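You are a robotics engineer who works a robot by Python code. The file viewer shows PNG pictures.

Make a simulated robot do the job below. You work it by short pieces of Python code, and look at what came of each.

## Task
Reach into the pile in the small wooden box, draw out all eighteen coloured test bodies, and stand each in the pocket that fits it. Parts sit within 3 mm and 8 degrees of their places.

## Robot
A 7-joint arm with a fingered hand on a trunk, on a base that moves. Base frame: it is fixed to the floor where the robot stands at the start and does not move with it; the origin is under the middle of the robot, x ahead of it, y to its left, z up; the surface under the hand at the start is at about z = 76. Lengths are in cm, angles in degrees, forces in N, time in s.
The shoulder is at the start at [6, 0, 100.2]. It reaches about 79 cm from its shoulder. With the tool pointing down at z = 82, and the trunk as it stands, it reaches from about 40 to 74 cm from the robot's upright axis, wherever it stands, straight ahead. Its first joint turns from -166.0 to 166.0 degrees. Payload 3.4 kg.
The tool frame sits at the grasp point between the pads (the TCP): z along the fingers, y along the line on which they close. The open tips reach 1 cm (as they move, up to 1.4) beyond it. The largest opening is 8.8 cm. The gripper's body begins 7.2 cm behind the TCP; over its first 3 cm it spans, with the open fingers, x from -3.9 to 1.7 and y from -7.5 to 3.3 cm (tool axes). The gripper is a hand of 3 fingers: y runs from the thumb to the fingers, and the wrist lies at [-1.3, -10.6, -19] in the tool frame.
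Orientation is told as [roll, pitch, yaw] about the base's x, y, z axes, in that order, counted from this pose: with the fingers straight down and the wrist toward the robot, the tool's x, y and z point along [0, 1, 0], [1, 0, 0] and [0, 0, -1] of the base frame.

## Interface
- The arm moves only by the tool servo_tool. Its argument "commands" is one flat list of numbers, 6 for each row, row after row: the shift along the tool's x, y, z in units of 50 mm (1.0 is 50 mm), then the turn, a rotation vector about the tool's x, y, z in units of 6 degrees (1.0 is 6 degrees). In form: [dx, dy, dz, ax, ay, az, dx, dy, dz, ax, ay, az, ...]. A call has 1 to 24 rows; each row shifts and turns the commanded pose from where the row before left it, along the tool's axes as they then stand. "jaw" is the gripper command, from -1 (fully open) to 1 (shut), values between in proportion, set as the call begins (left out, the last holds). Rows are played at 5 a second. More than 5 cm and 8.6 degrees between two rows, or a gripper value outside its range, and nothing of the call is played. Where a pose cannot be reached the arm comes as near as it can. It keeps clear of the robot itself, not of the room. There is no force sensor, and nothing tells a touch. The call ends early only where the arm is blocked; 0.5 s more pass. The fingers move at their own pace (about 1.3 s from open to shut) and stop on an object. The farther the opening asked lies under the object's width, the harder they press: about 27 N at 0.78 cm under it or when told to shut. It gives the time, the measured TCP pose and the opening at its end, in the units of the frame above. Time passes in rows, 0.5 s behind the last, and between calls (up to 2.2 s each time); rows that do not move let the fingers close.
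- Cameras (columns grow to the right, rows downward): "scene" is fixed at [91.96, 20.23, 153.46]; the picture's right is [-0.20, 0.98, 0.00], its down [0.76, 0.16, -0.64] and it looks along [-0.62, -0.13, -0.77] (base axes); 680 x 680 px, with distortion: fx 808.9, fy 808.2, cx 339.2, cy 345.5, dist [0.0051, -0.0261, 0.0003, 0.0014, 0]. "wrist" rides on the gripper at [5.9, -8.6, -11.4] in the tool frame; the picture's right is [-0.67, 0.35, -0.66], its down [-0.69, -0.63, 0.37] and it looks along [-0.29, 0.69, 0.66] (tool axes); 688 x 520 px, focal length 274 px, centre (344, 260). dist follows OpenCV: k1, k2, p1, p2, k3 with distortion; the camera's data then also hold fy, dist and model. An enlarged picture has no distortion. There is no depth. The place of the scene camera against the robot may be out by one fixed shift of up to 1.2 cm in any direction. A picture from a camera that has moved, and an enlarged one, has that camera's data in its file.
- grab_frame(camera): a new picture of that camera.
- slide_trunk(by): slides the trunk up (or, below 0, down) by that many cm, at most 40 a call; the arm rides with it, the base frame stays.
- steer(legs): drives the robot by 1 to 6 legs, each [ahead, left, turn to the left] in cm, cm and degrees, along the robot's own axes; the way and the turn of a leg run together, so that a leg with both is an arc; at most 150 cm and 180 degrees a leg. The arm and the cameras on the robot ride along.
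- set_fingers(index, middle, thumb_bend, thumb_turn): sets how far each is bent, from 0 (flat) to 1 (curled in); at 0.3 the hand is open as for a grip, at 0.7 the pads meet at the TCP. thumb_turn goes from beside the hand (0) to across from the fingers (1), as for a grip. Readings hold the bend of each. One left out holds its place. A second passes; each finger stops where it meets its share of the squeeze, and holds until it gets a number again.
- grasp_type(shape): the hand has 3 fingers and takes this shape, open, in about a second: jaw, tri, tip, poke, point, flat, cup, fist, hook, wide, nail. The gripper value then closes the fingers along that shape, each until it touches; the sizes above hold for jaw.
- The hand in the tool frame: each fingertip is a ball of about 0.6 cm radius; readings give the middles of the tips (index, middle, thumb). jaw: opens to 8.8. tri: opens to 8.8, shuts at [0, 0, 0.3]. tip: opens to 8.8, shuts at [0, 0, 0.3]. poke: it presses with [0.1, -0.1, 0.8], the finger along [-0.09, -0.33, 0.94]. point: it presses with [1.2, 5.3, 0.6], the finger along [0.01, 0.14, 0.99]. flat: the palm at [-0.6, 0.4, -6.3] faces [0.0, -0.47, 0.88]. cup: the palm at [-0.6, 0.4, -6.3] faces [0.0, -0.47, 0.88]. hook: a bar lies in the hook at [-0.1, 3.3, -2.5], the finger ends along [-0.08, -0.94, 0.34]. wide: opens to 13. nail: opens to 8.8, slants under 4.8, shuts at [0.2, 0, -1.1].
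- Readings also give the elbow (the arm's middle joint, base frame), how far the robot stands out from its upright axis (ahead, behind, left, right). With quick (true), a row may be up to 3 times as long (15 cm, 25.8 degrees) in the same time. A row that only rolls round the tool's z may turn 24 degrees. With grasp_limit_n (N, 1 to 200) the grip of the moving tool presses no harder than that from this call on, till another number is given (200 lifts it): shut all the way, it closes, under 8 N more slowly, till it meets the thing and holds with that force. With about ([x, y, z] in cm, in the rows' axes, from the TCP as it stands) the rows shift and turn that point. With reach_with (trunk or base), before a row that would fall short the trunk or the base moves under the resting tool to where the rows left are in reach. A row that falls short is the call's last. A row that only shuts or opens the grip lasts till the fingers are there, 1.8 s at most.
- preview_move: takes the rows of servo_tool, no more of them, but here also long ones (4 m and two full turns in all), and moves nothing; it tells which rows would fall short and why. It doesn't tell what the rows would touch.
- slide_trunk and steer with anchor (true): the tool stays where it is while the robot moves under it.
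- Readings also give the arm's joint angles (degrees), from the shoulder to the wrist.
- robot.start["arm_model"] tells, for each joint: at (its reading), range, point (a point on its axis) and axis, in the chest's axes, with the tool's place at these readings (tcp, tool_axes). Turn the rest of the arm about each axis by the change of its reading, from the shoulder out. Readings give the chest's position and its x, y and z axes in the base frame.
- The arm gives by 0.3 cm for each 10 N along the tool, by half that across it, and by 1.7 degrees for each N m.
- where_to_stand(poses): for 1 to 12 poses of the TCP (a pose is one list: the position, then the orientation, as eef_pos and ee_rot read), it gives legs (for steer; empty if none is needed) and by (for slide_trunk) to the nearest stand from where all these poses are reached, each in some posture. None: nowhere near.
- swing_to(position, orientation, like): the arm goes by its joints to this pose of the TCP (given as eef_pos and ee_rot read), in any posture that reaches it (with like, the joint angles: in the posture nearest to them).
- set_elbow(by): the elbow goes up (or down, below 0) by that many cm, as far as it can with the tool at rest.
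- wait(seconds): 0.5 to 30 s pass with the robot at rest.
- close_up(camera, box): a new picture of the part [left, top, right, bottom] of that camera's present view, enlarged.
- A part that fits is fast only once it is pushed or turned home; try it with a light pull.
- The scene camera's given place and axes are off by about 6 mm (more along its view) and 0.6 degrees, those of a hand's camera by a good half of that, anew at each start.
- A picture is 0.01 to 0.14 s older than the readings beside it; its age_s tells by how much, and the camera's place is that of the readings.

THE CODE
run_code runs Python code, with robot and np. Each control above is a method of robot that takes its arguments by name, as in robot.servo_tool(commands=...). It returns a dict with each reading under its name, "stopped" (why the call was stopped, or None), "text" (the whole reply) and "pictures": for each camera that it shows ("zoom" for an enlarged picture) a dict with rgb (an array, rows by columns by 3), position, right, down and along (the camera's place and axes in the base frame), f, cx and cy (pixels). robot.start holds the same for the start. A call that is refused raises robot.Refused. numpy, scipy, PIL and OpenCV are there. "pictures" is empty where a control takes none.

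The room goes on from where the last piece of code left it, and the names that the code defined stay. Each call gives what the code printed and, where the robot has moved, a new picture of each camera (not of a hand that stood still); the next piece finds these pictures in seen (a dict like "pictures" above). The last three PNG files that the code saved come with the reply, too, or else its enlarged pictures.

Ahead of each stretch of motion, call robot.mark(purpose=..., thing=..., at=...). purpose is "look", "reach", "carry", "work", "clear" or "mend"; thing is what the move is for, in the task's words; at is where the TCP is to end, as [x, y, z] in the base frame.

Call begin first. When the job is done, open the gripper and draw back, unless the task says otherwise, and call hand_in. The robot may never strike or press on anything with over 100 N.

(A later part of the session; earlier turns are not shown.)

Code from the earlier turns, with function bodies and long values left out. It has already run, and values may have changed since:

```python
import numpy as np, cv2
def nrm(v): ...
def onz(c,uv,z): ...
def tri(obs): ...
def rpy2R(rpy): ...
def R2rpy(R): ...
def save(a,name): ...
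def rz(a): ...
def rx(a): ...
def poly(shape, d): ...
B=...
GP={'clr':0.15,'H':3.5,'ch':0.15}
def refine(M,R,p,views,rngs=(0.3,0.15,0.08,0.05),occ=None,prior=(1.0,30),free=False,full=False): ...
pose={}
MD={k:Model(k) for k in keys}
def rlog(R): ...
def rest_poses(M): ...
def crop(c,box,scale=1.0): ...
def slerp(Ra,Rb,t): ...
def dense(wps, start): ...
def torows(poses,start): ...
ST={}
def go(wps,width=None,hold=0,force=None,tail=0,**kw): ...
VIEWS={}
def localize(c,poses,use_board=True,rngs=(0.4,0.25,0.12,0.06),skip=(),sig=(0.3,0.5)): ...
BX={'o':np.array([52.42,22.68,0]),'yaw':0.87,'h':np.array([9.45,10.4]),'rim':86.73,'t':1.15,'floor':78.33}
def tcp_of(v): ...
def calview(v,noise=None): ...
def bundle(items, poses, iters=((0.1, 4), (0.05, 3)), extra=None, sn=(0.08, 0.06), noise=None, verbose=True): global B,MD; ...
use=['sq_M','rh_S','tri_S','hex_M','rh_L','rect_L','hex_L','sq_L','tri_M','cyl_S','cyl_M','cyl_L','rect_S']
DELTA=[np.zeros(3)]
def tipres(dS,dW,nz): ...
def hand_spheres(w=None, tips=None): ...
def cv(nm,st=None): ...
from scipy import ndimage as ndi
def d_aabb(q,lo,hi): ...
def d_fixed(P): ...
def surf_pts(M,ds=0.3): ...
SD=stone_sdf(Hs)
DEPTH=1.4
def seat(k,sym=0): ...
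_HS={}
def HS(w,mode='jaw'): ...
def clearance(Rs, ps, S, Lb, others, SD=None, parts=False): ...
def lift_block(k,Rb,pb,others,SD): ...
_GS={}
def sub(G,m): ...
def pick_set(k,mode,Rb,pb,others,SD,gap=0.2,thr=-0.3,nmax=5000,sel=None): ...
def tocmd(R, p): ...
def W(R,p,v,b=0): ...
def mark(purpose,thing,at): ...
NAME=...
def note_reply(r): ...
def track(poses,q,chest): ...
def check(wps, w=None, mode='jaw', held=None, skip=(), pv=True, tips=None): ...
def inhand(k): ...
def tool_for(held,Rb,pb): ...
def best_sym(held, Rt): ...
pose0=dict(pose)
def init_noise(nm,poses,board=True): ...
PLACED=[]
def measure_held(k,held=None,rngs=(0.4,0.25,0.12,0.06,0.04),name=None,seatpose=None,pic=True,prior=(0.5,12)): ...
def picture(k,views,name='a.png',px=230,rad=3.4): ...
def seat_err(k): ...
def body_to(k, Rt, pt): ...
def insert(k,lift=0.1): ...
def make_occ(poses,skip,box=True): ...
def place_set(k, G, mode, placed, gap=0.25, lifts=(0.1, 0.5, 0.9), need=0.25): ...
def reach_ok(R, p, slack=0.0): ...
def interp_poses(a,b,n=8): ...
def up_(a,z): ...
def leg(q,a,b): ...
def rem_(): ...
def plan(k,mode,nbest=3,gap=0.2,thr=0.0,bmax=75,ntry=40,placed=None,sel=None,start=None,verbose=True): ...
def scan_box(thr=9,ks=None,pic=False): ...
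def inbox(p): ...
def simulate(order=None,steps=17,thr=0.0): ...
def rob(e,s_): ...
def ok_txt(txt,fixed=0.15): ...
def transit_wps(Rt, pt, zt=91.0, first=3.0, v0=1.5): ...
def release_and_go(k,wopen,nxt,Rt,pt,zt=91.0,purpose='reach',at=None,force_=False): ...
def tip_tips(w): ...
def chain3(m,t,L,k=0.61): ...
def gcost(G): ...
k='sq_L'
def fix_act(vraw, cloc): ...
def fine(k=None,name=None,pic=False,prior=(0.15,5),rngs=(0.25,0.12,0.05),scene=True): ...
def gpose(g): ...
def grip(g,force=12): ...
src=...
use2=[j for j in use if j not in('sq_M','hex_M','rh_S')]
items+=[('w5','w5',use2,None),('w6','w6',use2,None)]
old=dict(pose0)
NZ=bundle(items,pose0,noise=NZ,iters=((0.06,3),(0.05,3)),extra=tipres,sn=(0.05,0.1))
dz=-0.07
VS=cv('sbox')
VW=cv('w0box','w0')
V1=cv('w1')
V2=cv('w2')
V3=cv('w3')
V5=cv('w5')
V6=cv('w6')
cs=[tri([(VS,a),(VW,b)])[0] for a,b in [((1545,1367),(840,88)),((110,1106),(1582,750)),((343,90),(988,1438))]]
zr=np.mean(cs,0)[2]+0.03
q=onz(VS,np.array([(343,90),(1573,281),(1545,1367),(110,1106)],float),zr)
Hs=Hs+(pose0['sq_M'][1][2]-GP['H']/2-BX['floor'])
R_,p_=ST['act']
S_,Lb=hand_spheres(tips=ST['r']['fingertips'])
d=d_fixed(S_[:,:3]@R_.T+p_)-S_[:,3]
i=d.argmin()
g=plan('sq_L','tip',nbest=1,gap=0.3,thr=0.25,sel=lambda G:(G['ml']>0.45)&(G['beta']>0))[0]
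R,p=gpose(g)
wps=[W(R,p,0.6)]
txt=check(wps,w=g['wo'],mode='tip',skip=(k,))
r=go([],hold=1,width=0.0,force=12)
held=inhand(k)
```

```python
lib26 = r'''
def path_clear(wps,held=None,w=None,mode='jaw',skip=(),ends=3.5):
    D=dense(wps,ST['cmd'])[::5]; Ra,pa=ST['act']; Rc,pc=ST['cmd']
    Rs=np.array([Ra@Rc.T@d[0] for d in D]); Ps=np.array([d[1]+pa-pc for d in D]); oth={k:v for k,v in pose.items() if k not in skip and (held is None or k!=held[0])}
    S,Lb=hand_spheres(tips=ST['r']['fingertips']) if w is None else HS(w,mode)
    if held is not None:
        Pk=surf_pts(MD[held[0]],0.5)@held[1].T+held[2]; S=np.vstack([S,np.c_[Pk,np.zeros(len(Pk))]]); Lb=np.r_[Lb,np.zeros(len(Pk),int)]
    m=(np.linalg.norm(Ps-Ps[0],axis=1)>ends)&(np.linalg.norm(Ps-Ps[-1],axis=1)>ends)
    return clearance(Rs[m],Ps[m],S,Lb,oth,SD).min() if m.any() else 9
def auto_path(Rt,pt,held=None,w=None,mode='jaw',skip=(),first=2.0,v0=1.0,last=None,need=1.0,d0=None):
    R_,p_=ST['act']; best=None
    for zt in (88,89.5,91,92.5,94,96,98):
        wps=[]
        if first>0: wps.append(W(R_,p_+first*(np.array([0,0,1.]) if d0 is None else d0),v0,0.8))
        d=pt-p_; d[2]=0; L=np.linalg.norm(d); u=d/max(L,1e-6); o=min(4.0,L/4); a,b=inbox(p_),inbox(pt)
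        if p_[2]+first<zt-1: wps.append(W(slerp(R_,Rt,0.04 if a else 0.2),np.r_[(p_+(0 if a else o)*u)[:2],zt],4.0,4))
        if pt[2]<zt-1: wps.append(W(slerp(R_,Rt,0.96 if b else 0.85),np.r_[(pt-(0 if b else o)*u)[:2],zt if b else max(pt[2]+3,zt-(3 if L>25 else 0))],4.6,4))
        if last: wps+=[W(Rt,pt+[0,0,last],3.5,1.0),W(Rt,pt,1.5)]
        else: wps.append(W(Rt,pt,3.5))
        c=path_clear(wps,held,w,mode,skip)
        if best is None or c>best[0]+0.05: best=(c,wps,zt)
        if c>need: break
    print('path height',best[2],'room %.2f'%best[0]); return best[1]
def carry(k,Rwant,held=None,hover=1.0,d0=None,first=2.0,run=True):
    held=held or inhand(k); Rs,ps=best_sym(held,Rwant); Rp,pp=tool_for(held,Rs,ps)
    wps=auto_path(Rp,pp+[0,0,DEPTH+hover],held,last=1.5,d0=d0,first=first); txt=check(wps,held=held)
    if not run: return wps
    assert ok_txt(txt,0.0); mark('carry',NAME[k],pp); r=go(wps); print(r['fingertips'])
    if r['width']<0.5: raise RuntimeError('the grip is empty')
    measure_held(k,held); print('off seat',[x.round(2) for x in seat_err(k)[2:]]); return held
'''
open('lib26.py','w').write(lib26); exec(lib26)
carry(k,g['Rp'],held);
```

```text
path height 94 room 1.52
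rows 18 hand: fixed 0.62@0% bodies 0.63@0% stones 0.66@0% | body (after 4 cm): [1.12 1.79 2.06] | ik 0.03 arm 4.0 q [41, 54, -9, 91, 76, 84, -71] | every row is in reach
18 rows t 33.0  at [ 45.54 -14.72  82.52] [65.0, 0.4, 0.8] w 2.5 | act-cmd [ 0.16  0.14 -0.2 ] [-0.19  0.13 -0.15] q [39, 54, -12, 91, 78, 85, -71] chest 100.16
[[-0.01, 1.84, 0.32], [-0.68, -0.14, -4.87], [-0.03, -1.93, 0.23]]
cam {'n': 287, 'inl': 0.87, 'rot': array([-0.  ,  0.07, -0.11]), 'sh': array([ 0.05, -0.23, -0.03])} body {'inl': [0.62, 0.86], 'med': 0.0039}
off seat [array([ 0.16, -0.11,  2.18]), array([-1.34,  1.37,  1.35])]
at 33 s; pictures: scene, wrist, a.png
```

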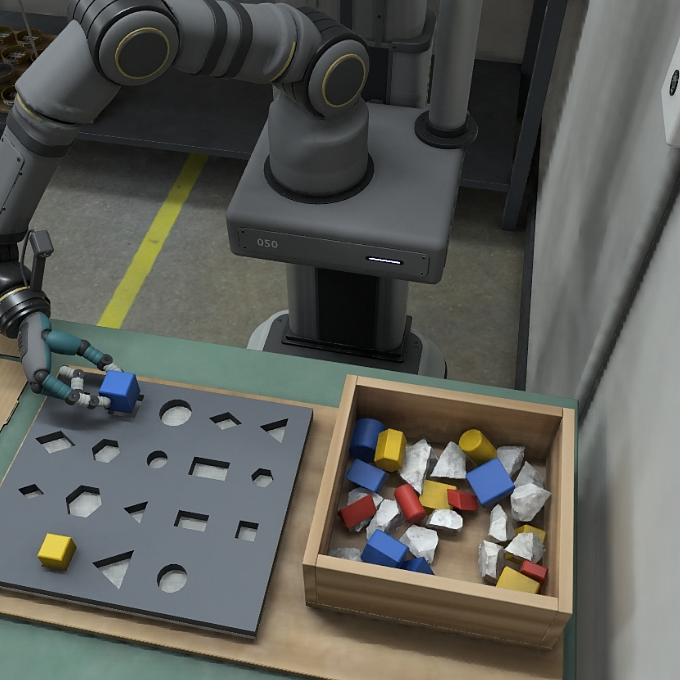

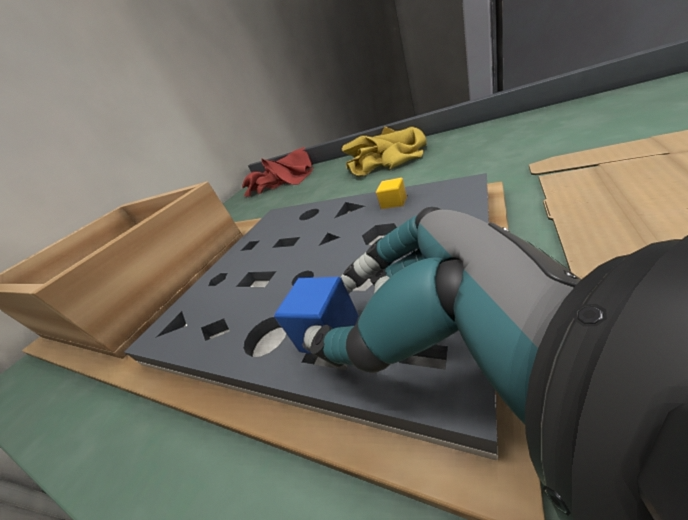

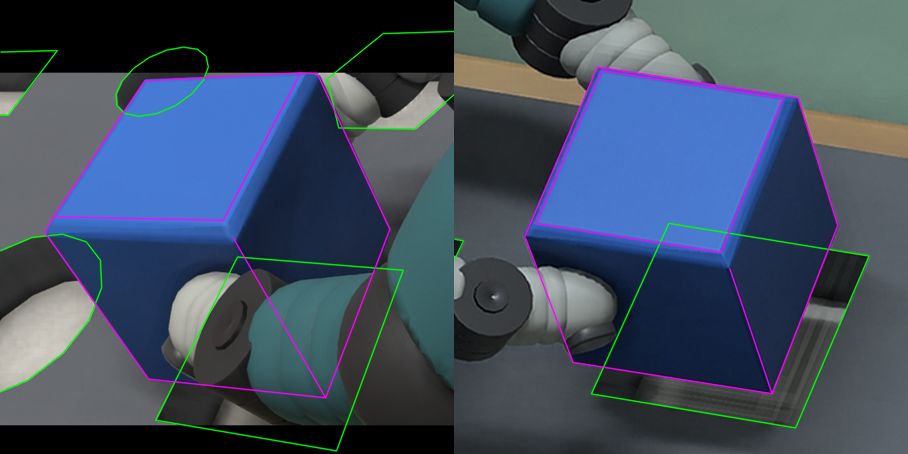

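```python
src=open('lib21.py').read().replace("PLACED=[]\n","PLACED=globals().get('PLACED',[])\n").replace("around('wrist',pose[k][1],3.0)","around('wrist',pose[k][1],3.6)"); open('lib21.py','w').write(src); exec(src)
held=insert(k,0.1); measure_held(k,held,pic=False); e=seat_err(k); print(e[2:])
def options(ks=None,thr=0.05,gap=0.22,**kw):
    opts=[]
    for j in (ks or [j for j in rem_() if j!=k]):
        if [b for b,d in lift_block(j,*pose[j],{i:pose[i] for i in rem_() if i!=j},SD).items() if d<-0.4]: continue
        for mode in ('jaw','tip'): opts+=plan(j,mode,nbest=1,ntry=12,verbose=False,thr=thr,gap=gap,**kw)
    opts.sort(key=lambda g:g['cost'])
    for g in opts: print('%s %s cost %.2f cl %.2f al %.0f cv %.0f mg %.2f/%.2f beta %.0f h %.2f w %.2f lift %.1f pick %s place %s'%(g['k'],g['mode'],g['cost'],g['cl'],g['al'],g['cv'],g['mg'],g['ml'],g['beta'],g['h'],g['w'],g['lift'],R2rpy(g['R']).round().astype(int),R2rpy(g['Rp']).round().astype(int)))
    return opts
if e[2][2]<0.6: PLACED.append(k); pose[k]=e[:2]
scan_box(pic=True); OP=options()
```

```text
error before [ 0.16 -0.11  2.18] [-1.3  1.4  1.4]
4 rows t 34.2  at [ 45.35 -14.72  80.47] [66.6, -1.2, -0.5] w 2.5 | act-cmd [ 0.17  0.05 -0.14] [ 0.17  0.11 -0.07] q [41, 58, -10, 90, 80, 85, -75] chest 100.16
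cam {'n': 320, 'inl': 0.86, 'rot': array([-0.06, -0.14, -0.12]), 'sh': array([-0.04, -0.12, -0.05])} body {'inl': [0.48, 0.51], 'med': 0.0039}
(array([-0.08, -0.01,  0.17]), array([ 0.37, -0.45,  0.22]))
moved: [('hex_M', 0.08), ('tri_L', 0.03), ('sq_S', 'hidden?'), ('hex_S', 'hidden?')]
rh_S tip cost -0.43 cl 0.31 al 12 cv 12 mg 0.35/0.00 beta -15 h 0.50 w 2.68 lift 0.1 pick [31 -1 39] place [-15   0  91]
cyl_M tip cost 0.82 cl 0.16 al 19 cv 3 mg 0.35/1.00 beta -25 h 0.50 w 2.58 lift 0.1 pick [ -4  29 -49] place [-25   0 -44]
hex_M tip cost 1.53 cl 0.52 al 30 cv 0 mg 0.90/0.65 beta -50 h 1.05 w 2.00 lift 0.1 pick [41 13 90] place [-50   0  91]
tri_S tip cost 1.96 cl 0.50 al 30 cv 0 mg 0.90/1.02 beta 65 h 1.05 w 0.86 lift 0.1 pick [-26  -6  44] place [65  0  1]
cyl_S tip cost 2.23 cl 0.41 al 31 cv 4 mg 1.65/1.00 beta 50 h 1.80 w 1.71 lift 0.5 pick [-42   3 124] place [50  0 38]
tri_S jaw cost 2.63 cl 0.36 al 33 cv 0 mg 0.76/0.65 beta 55 h 1.40 w 1.29 lift 0.9 pick [-36  -6  44] place [55  0  1]
hex_L jaw cost 2.72 cl 0.35 al 32 cv 0 mg 0.54/0.16 beta -60 h 1.40 w 2.45 lift 0.9 pick [ 26  -4 -20] place [-60   0  31]
hex_L tip cost 2.94 cl 0.27 al 30 cv 0 mg 1.25/0.51 beta -60 h 1.40 w 2.25 lift 0.9 pick [ 26  -4 -20] place [-60   0  31]
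rect_L tip cost 3.05 cl 0.16 al 21 cv 12 mg 0.35/0.00 beta 70 h 0.50 w 3.97 lift 0.1 pick [-12  -6 126] place [ 70   0 -74]
hex_M jaw cost 3.24 cl 0.30 al 31 cv 0 mg 0.51/0.19 beta -65 h 1.40 w 2.00 lift 0.9 pick [26 13 90] place [-65   0  91]
cyl_S jaw cost 3.69 cl 0.15 al 31 cv 6 mg 0.34/1.00 beta 70 h 1.05 w 2.01 lift 0.5 pick [-18  -3 -56] place [70  0  8]
rect_L jaw cost 4.20 cl 0.11 al 31 cv 12 mg 0.36/0.00 beta 65 h 1.05 w 3.98 lift 0.5 pick [-17  -6 126] place [ 65   0 -74]
at 34 s; pictures: scene, wrist, b.png
```

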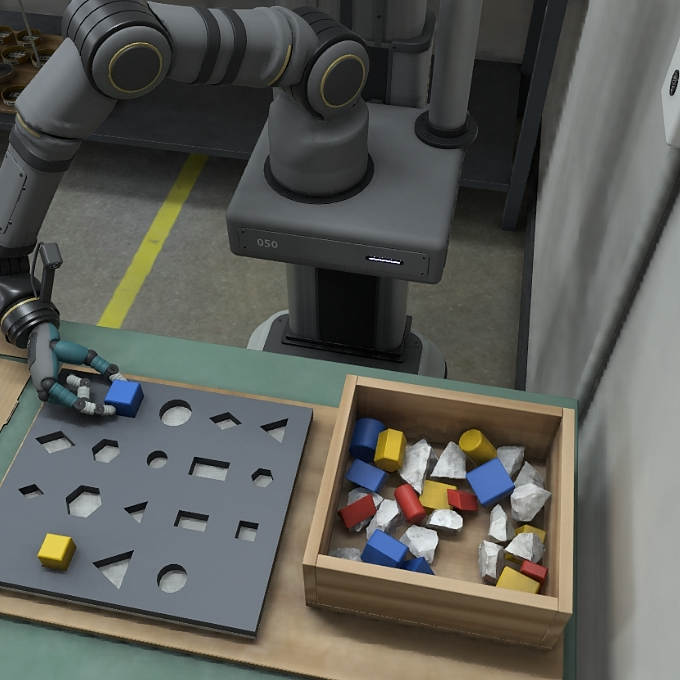

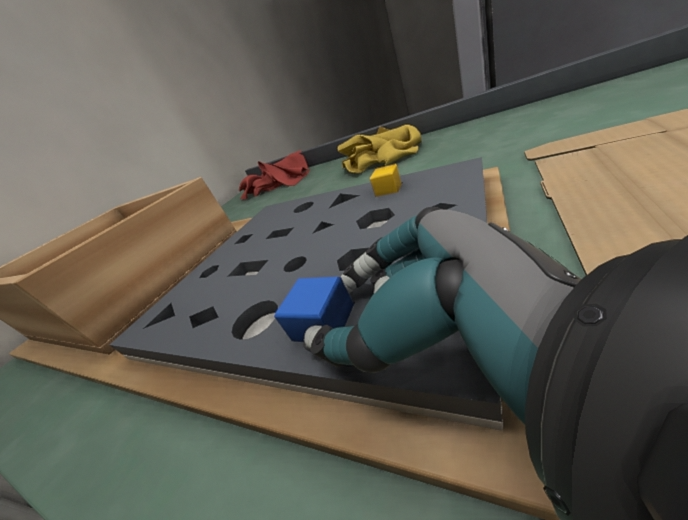

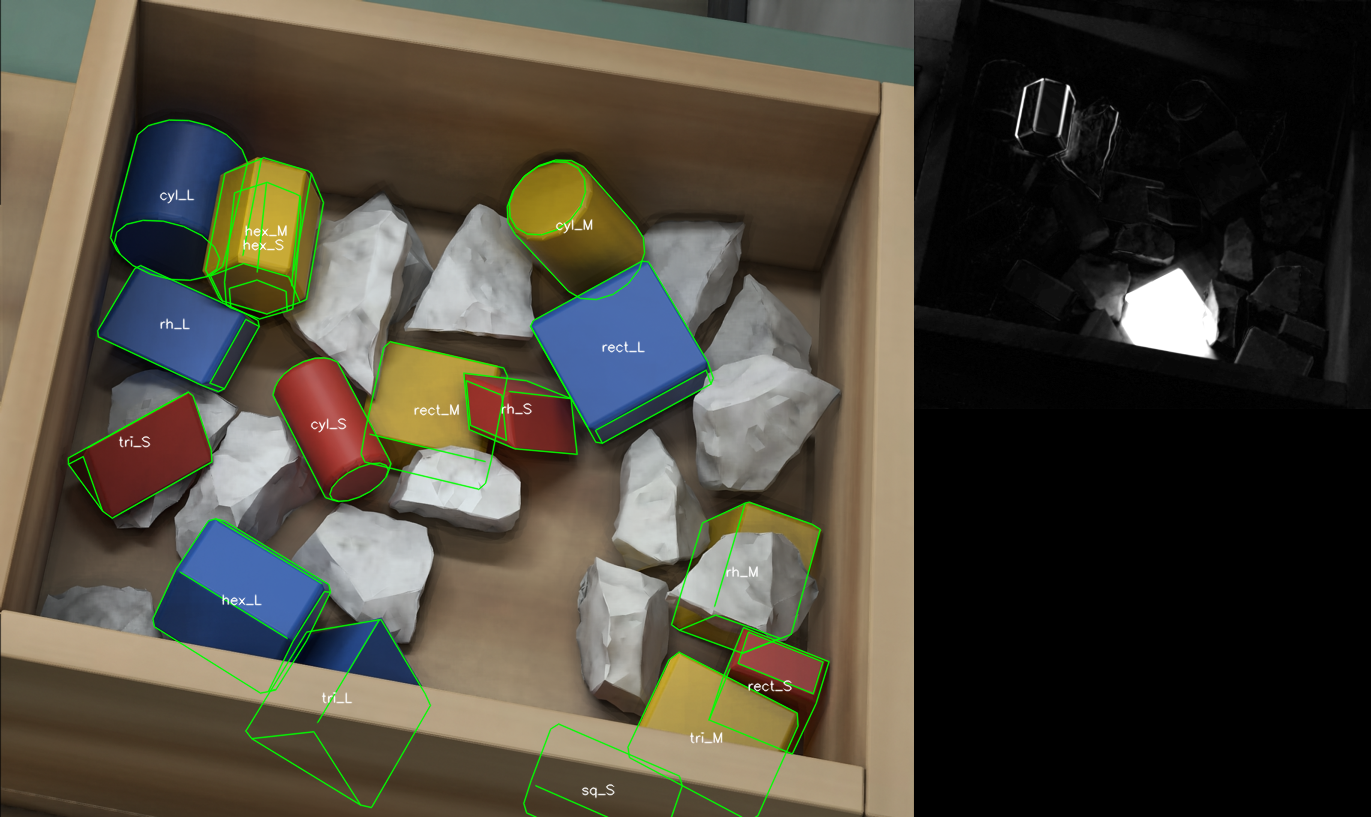

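```python
src=open('lib22.py').read(); a=src.index('def gcost'); b=src.index('def plan('); src=src[:a]+src[b:]; open('lib22.py','w').write(src); exec(open('lib24.py').read())
lib27 = r'''
def options(ks=None,thr=0.05,gap=0.22,modes=('jaw','tip'),**kw):
    opts=[]
    for j in (ks or rem_()):
        if [b for b,d in lift_block(j,*pose[j],{i:pose[i] for i in rem_() if i!=j},SD).items() if d<-0.4]: continue
        for mode in modes: opts+=plan(j,mode,nbest=1,ntry=12,verbose=False,thr=thr,gap=gap,**kw)
    opts.sort(key=lambda g:g['cost'])
    for g in opts: desc(g)
    return opts
def desc(g): print('%s %s cost %.2f cl %.2f al %.0f cv %.0f mg %.2f/%.2f beta %.0f h %.2f w %.2f lift %.1f pick %s place %s'%(g['k'],g['mode'],g.get('cost',0),g['cl'],g['al'],g['cv'],g['mg'],g['ml'],g['beta'],g['h'],g['w'],g.get('lift',0),R2rpy(g['R']).round().astype(int),R2rpy(g['Rp']).round().astype(int) if 'Rp' in g else ''))
def curmode(): return 'jaw' if ST['r']['shape']=='jaw' else 'tip'
def release(k,wopen,up=3.2,d=None):
    R_,p_=ST['act']; d=np.array([0,0,1.]) if d is None else nrm(d); wps=[W(R_,p_+d*up,2.0)]; txt=check(wps,w=wopen,mode=curmode(),skip=(k,),pv=False)
    mark('clear',NAME.get(k,k),p_+d*up); go(wps,width=wopen,hold=2)
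def approach(g,above=2.0,name=None,purpose='reach',stop=None):
    R,p=gpose(g) if g['k'] in pose else (g['R'],g['p']); tgt=p+g['d1']*above; nm=NAME.get(g['k'],g['k'])
    if g['mode']!=curmode():
        hov=np.r_[tgt[:2],max(tgt[2]+6,90.5 if inbox(tgt) else 0)]; wps=auto_path(R,hov,first=0); assert ok_txt(check(wps),0.0)
        c=clearance(R[None],hov[None],*HS(8.8,'jaw'),{},None)[0]; assert c>0.3,c
        mark(purpose,nm,p); go(wps); note_reply(robot.grasp_type(shape=g['mode']))
        wps=[W(R,tgt+[0,0,2],3.0,1),W(R,tgt,1.5)]; assert ok_txt(check(wps,w=g['wo'],mode=g['mode']),0.0); go(wps,width=g['wo'],hold=1)
    else:
        wps=auto_path(R,tgt,w=g['wo'],mode=g['mode'],first=0,last=2.0); assert ok_txt(check(wps,w=g['wo'],mode=g['mode']),0.0)
        mark(purpose,nm,p); go(wps,width=g['wo'])
'''
open('lib27.py','w').write(lib27); exec(lib27)
R,p,info=refine(MD['hex_M'],*pose['hex_M'],[ST['boxview']],occ=make_occ(pose,'hex_M'),prior=(0.08,8),rngs=(0.25,0.1,0.05)); print(p-pose['hex_M'][1],np.degrees(rlog(R@pose['hex_M'][0].T)),info); pose['hex_M']=(R,p)
gs=plan('hex_M','tip',nbest=4,gap=0.3,thr=0.15)
```

```text
[ 0.03 -0.09  0.03] [2.52 0.19 0.7 ] {'inl': [0.85], 'med': 0.0045}
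hex_M tip cost 1.34 cl 0.45 al 30 mg 0.90/0.69 beta -50 h 1.05 w 2.18 lift 0.1 pick [41 10 91] place [-50   0  91] turn 97 91 lim 8 2
hex_M tip cost 1.39 cl 0.45 al 30 mg 0.60/0.69 beta -50 h 0.75 w 2.18 lift 0.1 pick [41 10 91] place [-50   0  31] turn 97 101 lim 6 7
hex_M tip cost 1.55 cl 0.43 al 30 mg 1.25/0.69 beta -50 h 1.40 w 2.18 lift 0.1 pick [41 10 91] place [-50   0 -29] turn 97 133 lim 9 10
hex_M tip cost 1.87 cl 0.45 al 30 mg 0.60/0.69 beta -65 h 0.75 w 2.18 lift 0.1 pick [26 10 91] place [-65   0  91] turn 102 91 lim 24 2
at 34 s; pictures: none, as the robot has not moved
```

```python
lib28 = r'''
def preview_poses(ps):
    rows=torows([tocmd(*q) for q in ps],ST['cmd']); return robot.preview_move(commands=[float(v) for v in rows.ravel()])['text'].split('\nfingertips')[0]
def preview_chain(g):
    a=ST['act']; b=(g['R'],g['p']); c=(g['Rp'],g['pp'])
    ps=[up_(a,max(88,a[1][2]))]+interp_poses(up_(a,92),up_(b,92),8)+[up_(b,86),b,up_(b,92)]+interp_poses(up_(b,92),up_(c,90),9)+[up_(c,85),c]
    t=preview_poses(ps); print('chain:',t); return 'every row' in t
'''
open('lib28.py','w').write(lib28); exec(lib28)
for g in gs: preview_chain(g)
```

```text
chain: every row is in reach
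chain: every row is in reach
chain: every row is in reach
chain: every row is in reach
at 34 s; pictures: scene, wrist
```

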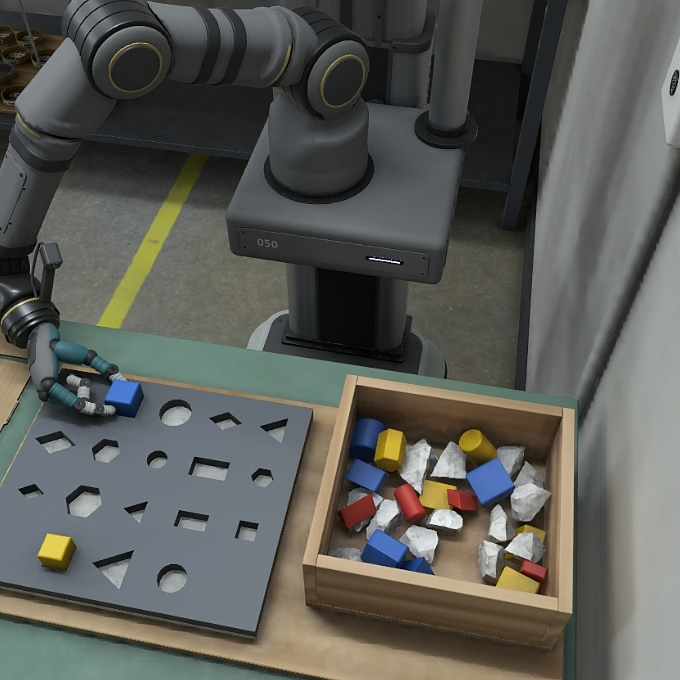

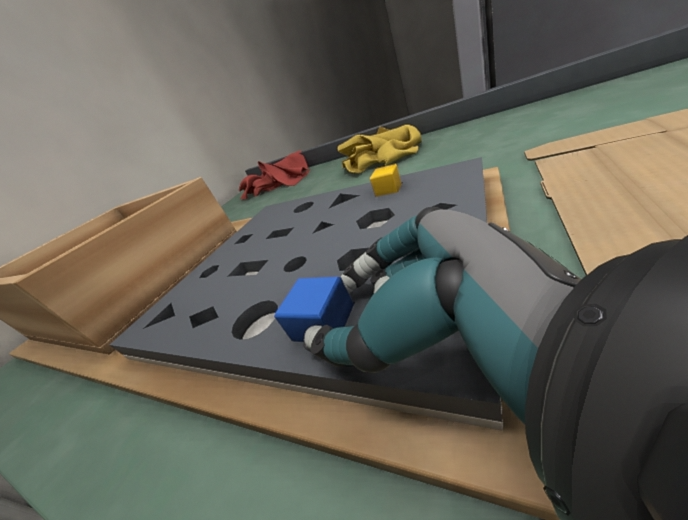

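```python
release('sq_L',3.75); g=dict(gs[0],Rp=gs[1]['Rp']); k='hex_M'
approach(g); fine(k,'w7',pic=True)
```

```text
rows 3 hand: fixed 0.47@0% bodies 9.00@0% stones 9.00@0% | ik 0.02 arm 4.0 q [40, 52, -11, 93, 79, 86, -72]
5 rows t 36.6  at [ 45.34 -14.67  83.62] [66.6, -1.0, -0.6] w 3.64 | act-cmd [ 0.17  0.09 -0.2 ] [ 0.11  0.08 -0.04] q [40, 53, -11, 93, 79, 86, -72] chest 100.16
path height 89.5 room 1.89
rows 15 hand: fixed 1.55@99% bodies 1.49@0% stones 2.33@99% | ik 0.01 arm 3.8 q [-9, 67, 1, 42, 33, 101, -66] | every row is in reach
15 rows t 40.8  at [47.7  17.23 84.89] [40.8, 10.1, 91.3] w 2.91 | act-cmd [ 0.09 -0.02 -0.08] [ 0.36 -0.12  0.08] q [-9, 68, 1, 41, 34, 101, -66] chest 100.23
cam {'n': 238, 'inl': 0.89, 'rot': array([-0.04,  0.05, -0.08]), 'sh': array([ 0.14,  0.06, -0.07])}
hex_M moved [-0.03 -0.01 -0.04] [ 0.6 -0.   0. ] {'inl': [0.54, 0.13], 'med': 0.0028}
at 41 s; pictures: scene, wrist, a.png
```

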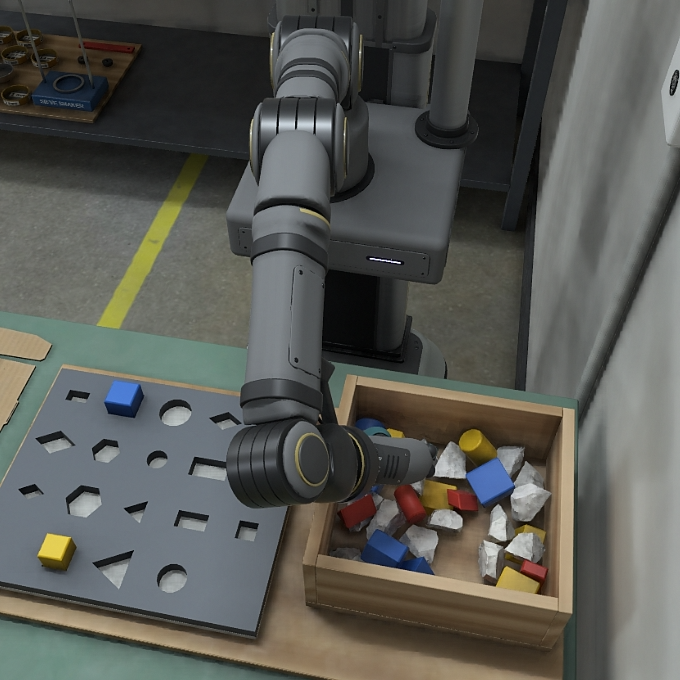

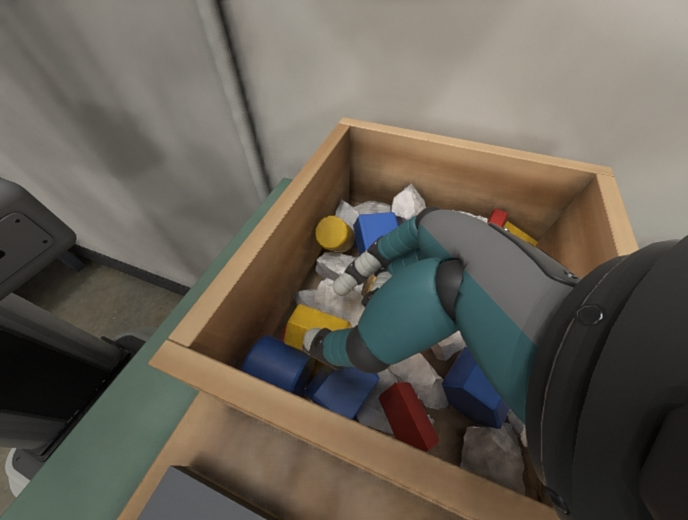

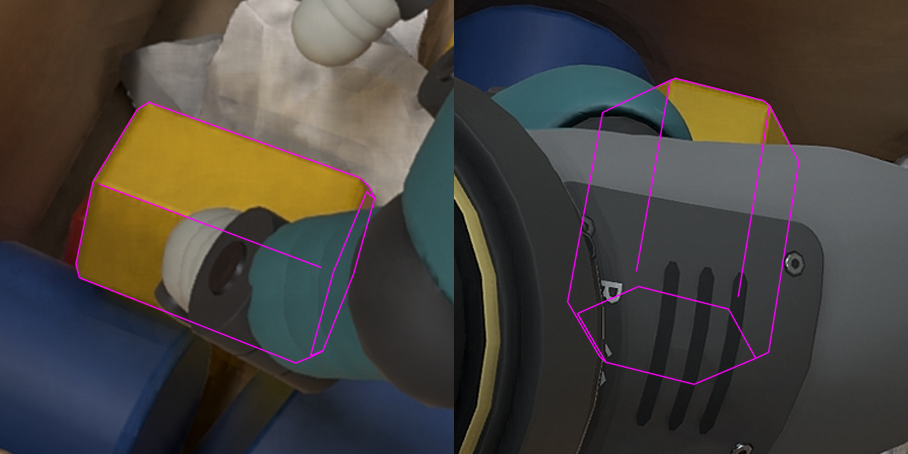

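```python
grip(g,10); fine(k,prior=(0.3,12)); h0=inhand(k)
R_,p_=ST['act']; mark('carry',NAME[k],g['pp']); r=go([W(R_,p_+[0,0,2.0],1.0)]); print(r['fingertips'])
R_,p_=ST['act']; pose[k]=(R_@h0[1],R_@h0[2]+p_); fine(k,prior=(0.5,15),pic=True,rngs=(0.4,0.25,0.12,0.05)); h1=inhand(k); print(h1[2]-h0[2],np.degrees(rlog(h1[1]@h0[1].T)))
```

```text
room [0.84 0.93 0.39]
3 rows t 41.8  at [47.65 16.8  82.87] [40.8, 10.1, 91.3] w 2.91 | act-cmd [ 0.13 -0.11 -0.04] [-0.21 -0.13  0.02] q [-9, 70, 1, 42, 33, 99, -68] chest 100.23
reached [-0.09 -0.15  0.1 ]
1 rows t 43.5  at [47.67 16.8  82.91] [40.8, 10.0, 91.3] w 1.83 | act-cmd [ 0.15 -0.11 -0.  ] [-0.17 -0.13  0.04] q [-9, 70, 1, 41, 33, 99, -68] chest 100.23
planned 2.18 [[0.04, 1.31, 0.35], [-0.73, -0.28, -4.69], [0.03, -1.53, 0.22]] [0.63, 0.99, 0.62, 1.0]
cam {'n': 202, 'inl': 0.92, 'rot': array([ 0.15, -0.11, -0.07]), 'sh': array([ 0.07,  0.08, -0.06])}
hex_M moved [-0.04 -0.15 -0.05] [ 1.3  0.3 -2.1] {'inl': [0.61, 0.35], 'med': 0.0029}
3 rows t 44.8  at [47.7  16.87 84.88] [40.8, 10.1, 91.3] w 0.15 | act-cmd [ 0.18 -0.04 -0.03] [-0.11 -0.2  -0.  ] q [-9, 67, 1, 42, 33, 101, -67] chest 100.23
[[0.11, 0.8, 0.38], [-0.88, -0.4, -3.99], [-0.08, -0.93, 0.24]]
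cam {'n': 235, 'inl': 0.88, 'rot': array([ 0.08, -0.01, -0.07]), 'sh': array([ 0.05,  0.09, -0.12])}
hex_M moved [ 0.51 -0.33 -0.59] [-17.4 -24.8 -10.4] {'inl': [0.15, 0.05], 'med': 0.0118}
[-0.69 -0.35  0.12] [  4.24 -22.27  22.67]
at 45 s; pictures: scene, wrist, a.png
```

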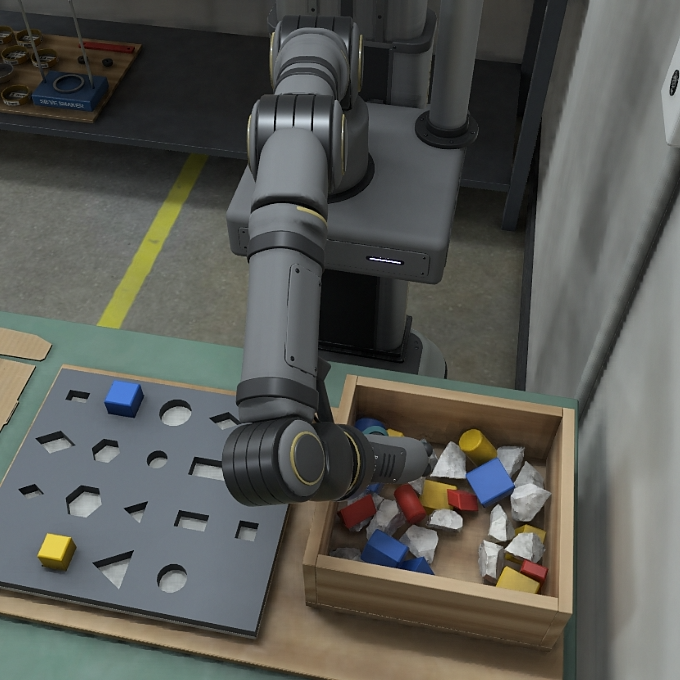

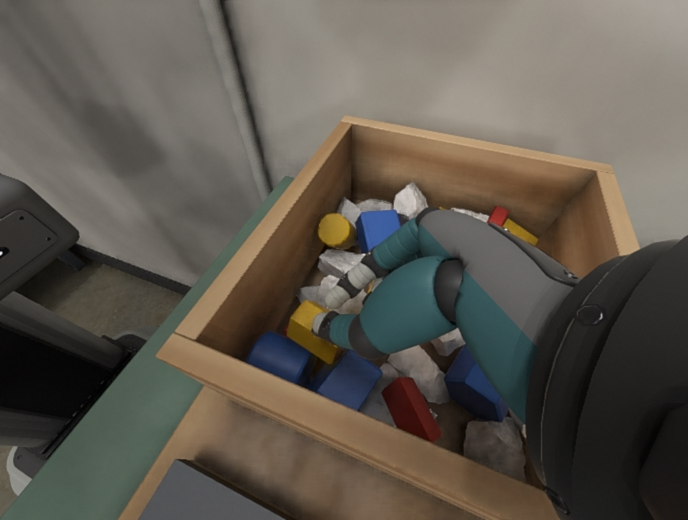

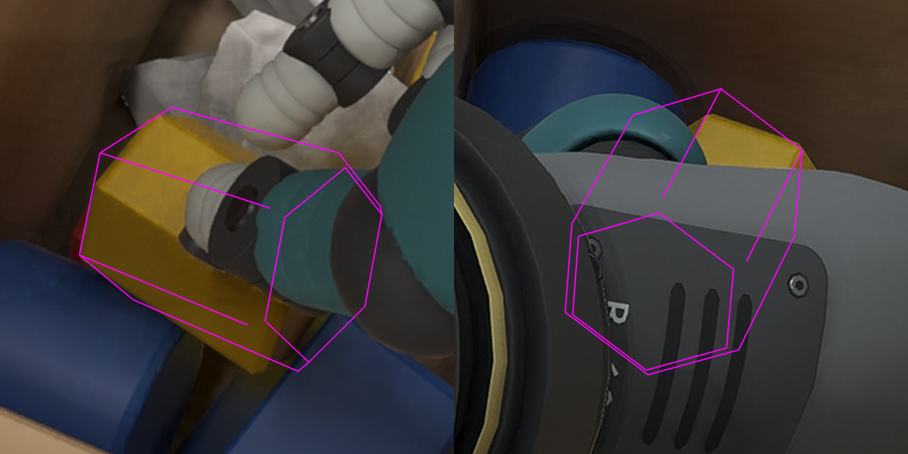

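```python
pose[k]=(R_@h0[1],R_@h0[2]+p_-[0,0,2.0]); fine(k,'w8',prior=(0.5,15),pic=True,rngs=(0.5,0.3,0.12,0.05)); print(pose[k][1],pose[k][0].round(2))
lib29 = r'''
def survey(rem=None,modes=('jaw','tip'),gap=0.2,thr=-0.6,ks=None,amax=17,ml=0.15):
    res={}; rem=rem or rem_()
    for k in (ks or rem):
        oth={j:pose[j] for j in rem if j!=k}; line=k.ljust(7)
        for mode in modes:
            G=res[k,mode]=pick_set(k,mode,*pose[k],oth,SD,gap=gap,thr=thr,sel=lambda G:(G['al']<amax)&(G['ml']>ml)); be=np.abs(G['beta']); ok=reach_ok(G['R'],G['p']) if len(be) else be>0
            f=lambda m:('%5.2f'%G['cl'][m&ok].max()) if (m&ok).any() else '  -  '
            line+=' |%s 45:%s 60:%s 75:%s 90:%s end:%s'%(mode,f(be<=45.1),f(be<=60.1),f(be<=75.1),f(be<=90.1),f(be>900))
        print(line,lift_block(k,*pose[k],oth,SD) or '')
    return res
'''
open('lib29.py','w').write(lib29); exec(lib29)
RES=survey()
```

```text
cam {'n': 235, 'inl': 0.87, 'rot': array([ 0.06, -0.03, -0.07]), 'sh': array([ 0.05,  0.09, -0.12])}
hex_M moved [ 0.05  0.07 -0.14] [ 8.  -1.7 -9.7] {'inl': [0.45, 0.11], 'med': 0.0038}
[46.78 16.66 81.57] [[-0.   -0.18 -0.98]
 [-0.01 -0.98  0.18]
 [-1.    0.01  0.  ]]
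rh_S    |jaw 45:  -   60:  -   75:  -   90:  -   end:  -   |tip 45:-0.37 60:-0.37 75:-0.37 90:-0.37 end:  -   {'rect_L': -0.24}
tri_S   |jaw 45:  -   60:  -   75:  -   90:  -   end:  -   |tip 45:  -   60:  -   75:  -   90:  -   end:-0.51 
hex_M   |jaw 45:  -   60:  -   75:  -   90:  -   end: 0.09 |tip 45:-0.54 60:-0.54 75:-0.54 90:-0.54 end: 0.19 
rect_L  |jaw 45:  -   60:-0.45 75:-0.26 90:-0.26 end:-0.53 |tip 45:  -   60:-0.13 75:-0.10 90:-0.10 end:-0.10 
hex_L   |jaw 45:  -   60:  -   75:-0.28 90:-0.28 end:-0.43 |tip 45:  -   60:-0.41 75:-0.37 90:-0.29 end:-0.27 
rh_L    |jaw 45:  -   60:  -   75:  -   90:  -   end:  -   |tip 45:  -   60:  -   75:  -   90:  -   end:  -   {'hex_M': -1.04, 'hex_S': -0.21}
rect_M  |jaw 45:  -   60:  -   75:  -   90:  -   end:  -   |tip 45:  -   60:  -   75:  -   90:  -   end:  -   {'rh_S': -0.61}
tri_L   |jaw 45:  -   60:  -   75:  -   90:  -   end:  -   |tip 45:  -   60:  -   75:  -   90:  -   end:  -   {'hex_L': -0.36}
tri_M   |jaw 45:  -   60:  -   75:  -   90:  -   end:  -   |tip 45:  -   60:  -   75:  -   90:  -   end:  -   
rect_S  |jaw 45:-0.47 60:-0.47 75:-0.47 90:-0.47 end:  -   |tip 45:-0.30 60:-0.30 75:-0.30 90:-0.30 end:  -   
rh_M    |jaw 45:  -   60:  -   75:  -   90:  -   end:  -   |tip 45:  -   60:  -   75:  -   90:  -   end:  -   
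cyl_S   |jaw 45:  -   60:  -   75:-0.14 90: 0.04 end:-0.35 |tip 45:-0.00 60: 0.02 75: 0.02 90: 0.03 end: 0.20 
cyl_M   |jaw 45:  -   60:  -   75:  -   90:  -   end:  -   |tip 45: 0.07 60: 0.07 75: 0.07 90: 0.07 end:  -   
cyl_L   |jaw 45:  -   60:  -   75:  -   90:  -   end:  -   |tip 45:  -   60:  -   75:  -   90:  -   end:  -   {'hex_M': -0.48}
sq_S    |jaw 45:  -   60:  -   75:  -   90:  -   end:  -   |tip 45:  -   60:  -   75:  -   90:  -   end:  -   {'tri_M': -0.19}
hex_S   |jaw 45:  -   60:  -   75:  -   90:  -   end:  -   |tip 45:  -   60:  -   75:  -   90:  -   end:  -   {'hex_M': -1.2}
at 45 s; pictures: a.png
```

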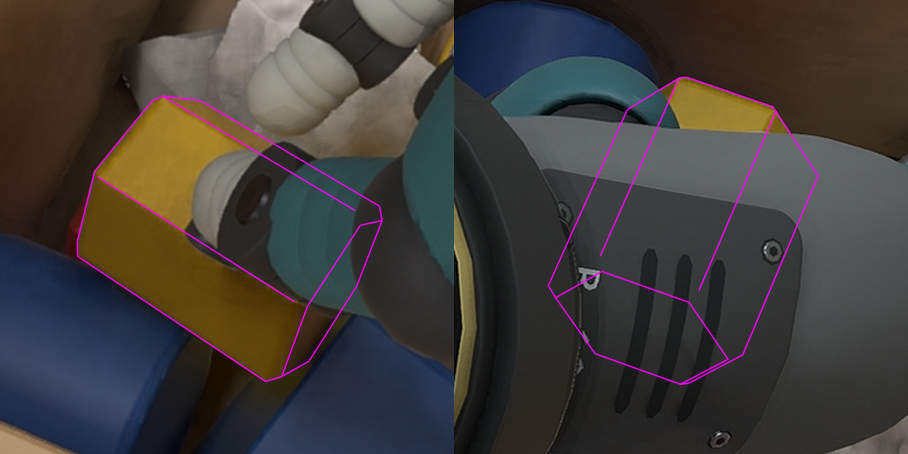

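```python
oth={j:pose[j] for j in pose if j!=k}
G=pick_set(k,'tip',*pose[k],oth,SD,gap=0.2,thr=-0.3,nmax=20000,sel=lambda G:(np.abs(G['beta'])<=60))
G=sub(G,np.array([np.linalg.norm(rlog(R.T@ST['act'][0])) for R in G['R']])<0.8)
seen_=set()
for i in np.lexsort((-G['cl'],G['off'].round(2))):
    key=(round(G['off'][i],2))
    if key in seen_: continue
    seen_.add(key); g_={n:v[i] for n,v in G.items()}; g_.update(k=k,mode='tip'); print(key,end=' '); desc(g_)
V8=ST['wview']; V7=localize(calview(VIEWS['w7']),{j:pose[j] for j in pose if j not in('hex_M','hex_S')},sig=(0.1,0.15))[0]
save(crop(V8,(600,350,1250,1050),1.2)['rgb'],'a.png')
```

```text
0.3 hex_M tip cost 0.00 cl -0.26 al 27 cv 12 mg 1.25/0.00 beta -55 h 1.40 w 2.84 lift 0.0 pick [35  8 79] place 
0.45 hex_M tip cost 0.00 cl -0.21 al 20 cv 12 mg 0.35/0.00 beta -55 h 0.50 w 2.72 lift 0.0 pick [35 15 79] place 
0.75 hex_M tip cost 0.00 cl -0.20 al 33 cv 12 mg 0.35/0.00 beta -55 h 0.50 w 2.61 lift 0.0 pick [35 23 79] place 
1.2 hex_M tip cost 0.00 cl -0.28 al 31 cv 0 mg 0.35/0.47 beta -55 h 3.10 w 1.83 lift 0.0 pick [35  0 79] place 
1.35 hex_M tip cost 0.00 cl -0.16 al 30 cv 0 mg 0.35/0.31 beta -55 h 3.10 w 1.66 lift 0.0 pick [35  0 79] place 
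1.5 hex_M tip cost 0.00 cl -0.07 al 31 cv 0 mg 0.35/0.13 beta -55 h 3.10 w 1.49 lift 0.0 pick [35  0 79] place
at 45 s; pictures: a.png
```

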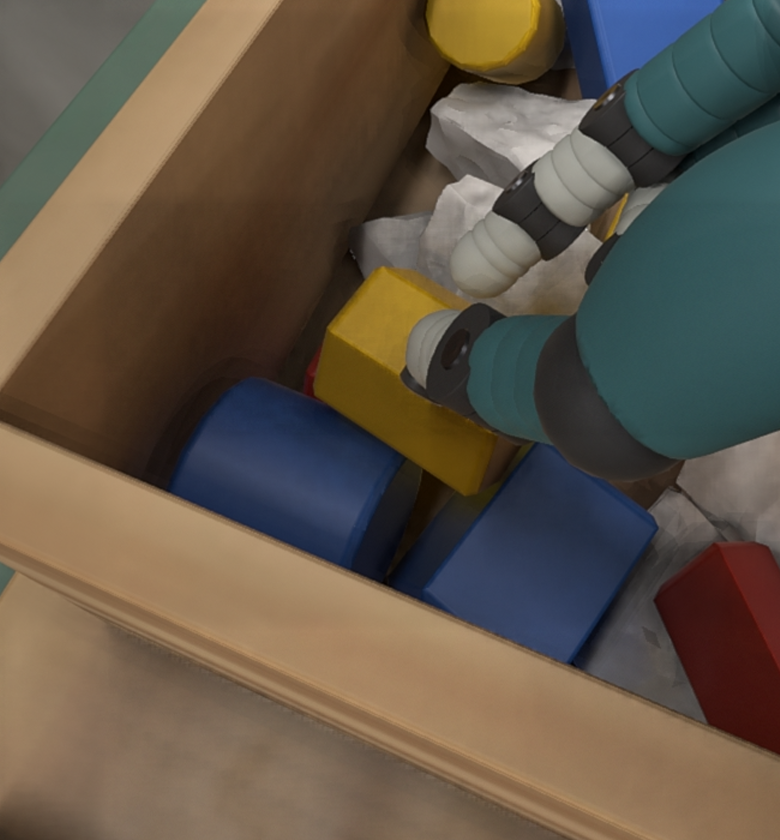

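```python
lib30 = r'''
def gcost(G):
    return -np.minimum(G['cl'],0.4)*4+np.maximum(G['al']-6,0)/9+np.maximum(G['al']-18,0)/4+np.maximum(G['cv']-5.5,0)/4+np.maximum(0.45-G['mg'],0)*3+np.maximum(np.abs(G['beta'])-40,0)/30*(G['beta']<900)+G['off']*0.3+np.maximum(0.45-G['ml'],0)*4
def ang(A,B_): return np.degrees(np.arccos(np.clip((np.einsum('...ij,...ij->...',A,B_)-1)/2,-1,1)))
def plan_out(k,mode,nbest=3,gap=0.22,thr=0.0,sel=None,ntry=25,tiltw=1/60,oth=None):
    # any grip that gets the body out
    oth={j:pose[j] for j in pose if j!=k} if oth is None else oth
    G=pick_set(k,mode,*pose[k],oth,SD,gap=gap,thr=thr,sel=lambda G:(G['al']<20)&(True if sel is None else sel(G)))
    if len(G['w']): G=sub(G,reach_ok(G['R'],G['p']))
    if not len(G['w']): print(k,mode,'no grip'); return []
    C=gcost(dict(G,beta=0*G['beta']))+ang(G['R'],ST['act'][0])/200+np.degrees(np.arccos(-G['R'][:,2,2].clip(-1,1)))*tiltw; out=[];tried=[]
    for i in np.argsort(C):
        if len(tried)>=ntry or len(out)>=nbest: break
        if any(ang(G['R'][i],a)<12 for a in tried): continue
        tried.append(G['R'][i]); l=leg(ST['q'],ST['act'],(G['R'][i],G['p'][i]))
        if l[1]>0.15 or l[2]<0.5: continue
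        g={n:v[i] for n,v in G.items()}; g.update(k=k,mode=mode,cost=C[i],q1=l[0]); out.append(g); desc(g)
    return out
def lay_pose(k,held,xy,yaw,z0=None,Rwant=None,face=None):
    # the body lying on a side with its axis along yaw; of the possible faces, the one that keeps the tool nearest to Rwant
    M=MD[k]; z0=B['o'][2] if z0 is None else z0; opts=[]
    for fi,(Rr,h) in enumerate(rest_poses(M)[1:]):
        if face is not None and fi!=face: continue
        for s_ in (M.sym if M.shape!='cyl' else [rz(a)@f for a in np.arange(0,360,22.5) for f in (np.eye(3),rx(180))]):
            for fl in (0,180): opts.append((rz(yaw+fl)@Rr@s_,np.r_[xy,z0+h]))
    return min(opts,key=lambda o:ang(o[0]@held[1].T,Rwant))
def try_pose(k,P,fn):
    old=pose[k]; pose[k]=P
    try: return fn()
    finally: pose[k]=old
'''
open('lib30.py','w').write(lib30); exec(lib30)
gs=plan_out(k,'tip',4,gap=0.25,thr=0.0,sel=lambda G:(G['beta']>900)&(G['mg']>0.3))
g=gs[0]; held=(k,g['Rt'].T,-g['Rt'].T@g['ot'])
for xy in [(54.7,-16.4),(54.7,-4.7),(48.5,-10.5),(64,4)]:
    for yaw in (0,45,90,135):
        P=lay_pose(k,held,np.array(xy),yaw,Rwant=rpy2R([0,0,0])); T=tool_for(held,*P); l=leg(g['q1'],(g['R'],g['p']),T)
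        o=try_pose(k,P,lambda:plan(k,'tip',nbest=1,gap=0.2,thr=0.0,start=(l[0],T),verbose=False,ntry=8))
        print(xy,yaw,'lay',R2rpy(T[0]).round(),round(l[1],2),end=' '); desc(o[0]) if o else print()
```

```text
hex_M tip cost 0.88 cl 0.11 al 0 cv 0 mg 0.44/1.00 beta 999 h 0.00 w 3.61 lift 0.0 pick [-30   0 -11] place 
(54.7, -16.4) 0 lay [30.  0. -0.] 0.02 hex_M tip cost 1.52 cl 0.04 al 0 cv 0 mg 0.90/0.31 beta -40 h 1.05 w 2.63 lift 0.1 pick [ 50 -30 -90] place [-40   0 -59]
(54.7, -16.4) 45 lay [30.  0. 45.] 0.42 
(54.7, -16.4) 90 lay [-30.   0.  90.] 0.02 hex_M tip cost 1.55 cl 0.05 al 0 cv 0 mg 0.60/0.31 beta -40 h 0.75 w 2.63 lift 0.1 pick [ 50  30 180] place [-40   0 121]
(54.7, -16.4) 135 lay [ 30.   0. -45.] 0.02 hex_M tip cost 1.57 cl 0.04 al 0 cv 0 mg 1.25/0.31 beta -40 h 1.40 w 2.63 lift 0.1 pick [  50  -30 -135] place [-40   0 -59]
(54.7, -4.7) 0 lay [30.  0. -0.] 0.02 hex_M tip cost 1.61 cl 0.05 al 0 cv 0 mg 0.90/0.31 beta -40 h 1.05 w 2.63 lift 0.1 pick [ 50  30 -90] place [-40   0 -59]
(54.7, -4.7) 45 lay [30.  0. 45.] 0.02 hex_M tip cost 1.53 cl 0.04 al 0 cv 0 mg 0.60/0.31 beta -30 h 0.75 w 2.63 lift 0.1 pick [ 60 -30 -45] place [-30   0   1]
(54.7, -4.7) 90 lay [-30.   0.  90.] 0.03 hex_M tip cost 1.55 cl 0.05 al 0 cv 0 mg 0.90/0.31 beta -40 h 1.05 w 2.63 lift 0.1 pick [ 50  30 180] place [-40   0 121]
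(54.7, -4.7) 135 lay [ 30.   0. -45.] 0.02 hex_M tip cost 1.64 cl 0.05 al 0 cv 0 mg 0.90/0.31 beta -40 h 1.05 w 2.63 lift 0.1 pick [  50   30 -135] place [-40   0 121]
(48.5, -10.5) 0 lay [30.  0. -0.] 0.02 hex_M tip cost 1.69 cl 0.04 al 0 cv 0 mg 1.25/0.31 beta -45 h 1.40 w 2.63 lift 0.1 pick [ 45 -30 -90] place [-45   0 -59]
(48.5, -10.5) 45 lay [30.  0. 45.] 0.02 hex_M tip cost 1.85 cl 0.05 al 0 cv 0 mg 0.60/0.31 beta 50 h 0.75 w 2.63 lift 0.1 pick [-40  30 -45] place [50  0  1]
(48.5, -10.5) 90 lay [-30.   0.  90.] 0.02 hex_M tip cost 1.55 cl 0.05 al 0 cv 0 mg 0.90/0.31 beta -40 h 1.05 w 2.63 lift 0.1 pick [ 50  30 180] place [-40   0 121]
(48.5, -10.5) 135 lay [ 30.   0. -45.] 0.03 hex_M tip cost 1.66 cl 0.05 al 0 cv 0 mg 1.25/0.31 beta -45 h 1.40 w 2.63 lift 0.1 pick [45 30 45] place [-45   0   1]
(64, 4) 0 lay [30.  0. -0.] 0.02 hex_M tip cost 1.61 cl 0.05 al 0 cv 0 mg 0.60/0.31 beta -40 h 0.75 w 2.63 lift 0.1 pick [ 50  30 -90] place [-40   0 -59]
(64, 4) 45 lay [30.  0. 45.] 3.63 
(64, 4) 90 lay [-30.   0.  90.] 0.02 hex_M tip cost 1.71 cl 0.05 al 0 cv 0 mg 1.25/0.31 beta -40 h 1.40 w 2.63 lift 0.1 pick [50 30  0] place [-40   0 -59]
(64, 4) 135 lay [ 30.   0. -45.] 0.02 hex_M tip cost 2.05 cl 0.05 al 0 cv 0 mg 1.25/0.31 beta -50 h 1.40 w 2.63 lift 0.1 pick [  40   30 -135] place [-50   0 -59]
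at 45 s; pictures: none, as the robot has not moved
```

```python
lib31 = r'''
def _pocket_map():
    m=np.zeros((520,610),np.uint8)
    for k_,(c,d) in B['pk'].items():
        q=poly(k_.split('_')[0],d[:1] if k_.startswith('cyl') else d)+c; cv2.fillPoly(m,[np.round((q[:,::-1]+[15.2,13])/0.05*16).astype(np.int32)],1,cv2.LINE_8,4)
    return ndi.distance_transform_edt(m)*0.05
PKM=_pocket_map()
def d_fixed(P):
    q=(P-BX['o'])@rz(BX['yaw']); hx,hy=BX['h']; t=1.2; r=BX['rim']; a=np.abs(q); a[...,2]=q[...,2]
    d=np.minimum(d_aabb(a,[hx,-1,70],[hx+t,hy+t,r]),d_aabb(a,[-1,hy,70],[hx+t,hy+t,r]))
    d=np.minimum(d,d_aabb(a,[-1,-1,70],[hx+t,hy+t,BX['floor']]))
    b=(P-B['o'])@rz(B['yaw']); db=d_aabb(b,[-12.8,-15,-8],[12.8,15.1,0]); m=(db<1.5)&(np.abs(b[...,0])<12.5)&(np.abs(b[...,1])<14.8)
    if m.any():
        bm=b[m]; di=PKM[np.round((bm[:,0]+13)/0.05).astype(int),np.round((bm[:,1]+15.2)/0.05).astype(int)]
        db[m]=np.where(di>0,np.minimum(np.hypot(np.maximum(bm[:,2],0),di),bm[:,2]+DEPTH),db[m])
    d=np.minimum(d,db)
    d=np.minimum(d,d_aabb(b,[-14.6,-16.0,-8],[15.5,43.5,-1.75])); d=np.minimum(d,np.where(P[...,0]>29,P[...,2]-np.where(P[...,1]<-24,76.5,76.1),9)); d=np.minimum(d,np.where(P[...,0]<40,36.5,38.0)-P[...,1])
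    return d
'''
open('lib31.py','w').write(lib31); exec(lib31)
R,p=gpose(g); R_,p_=ST['act']
wps=[W(slerp(R_,R,0.5),(p_+p)/2+[0.6,0.5,3.8],3.0,2.0),W(R,p+g['d1']*2.0,2.0)]
txt=check(wps,w=g['wo'],mode='tip'); print(g['wo'],p)
```

```text
rows 16 hand: fixed 0.18@98% bodies 0.75@98% stones 1.97@0% | ik 0.01 arm 3.8 q [-82, 47, -54, 100, -14, 44, 51] | every row is in reach
4.1000000000000005 [46.92 17.4  82.11]
at 45 s; pictures: scene, wrist
```

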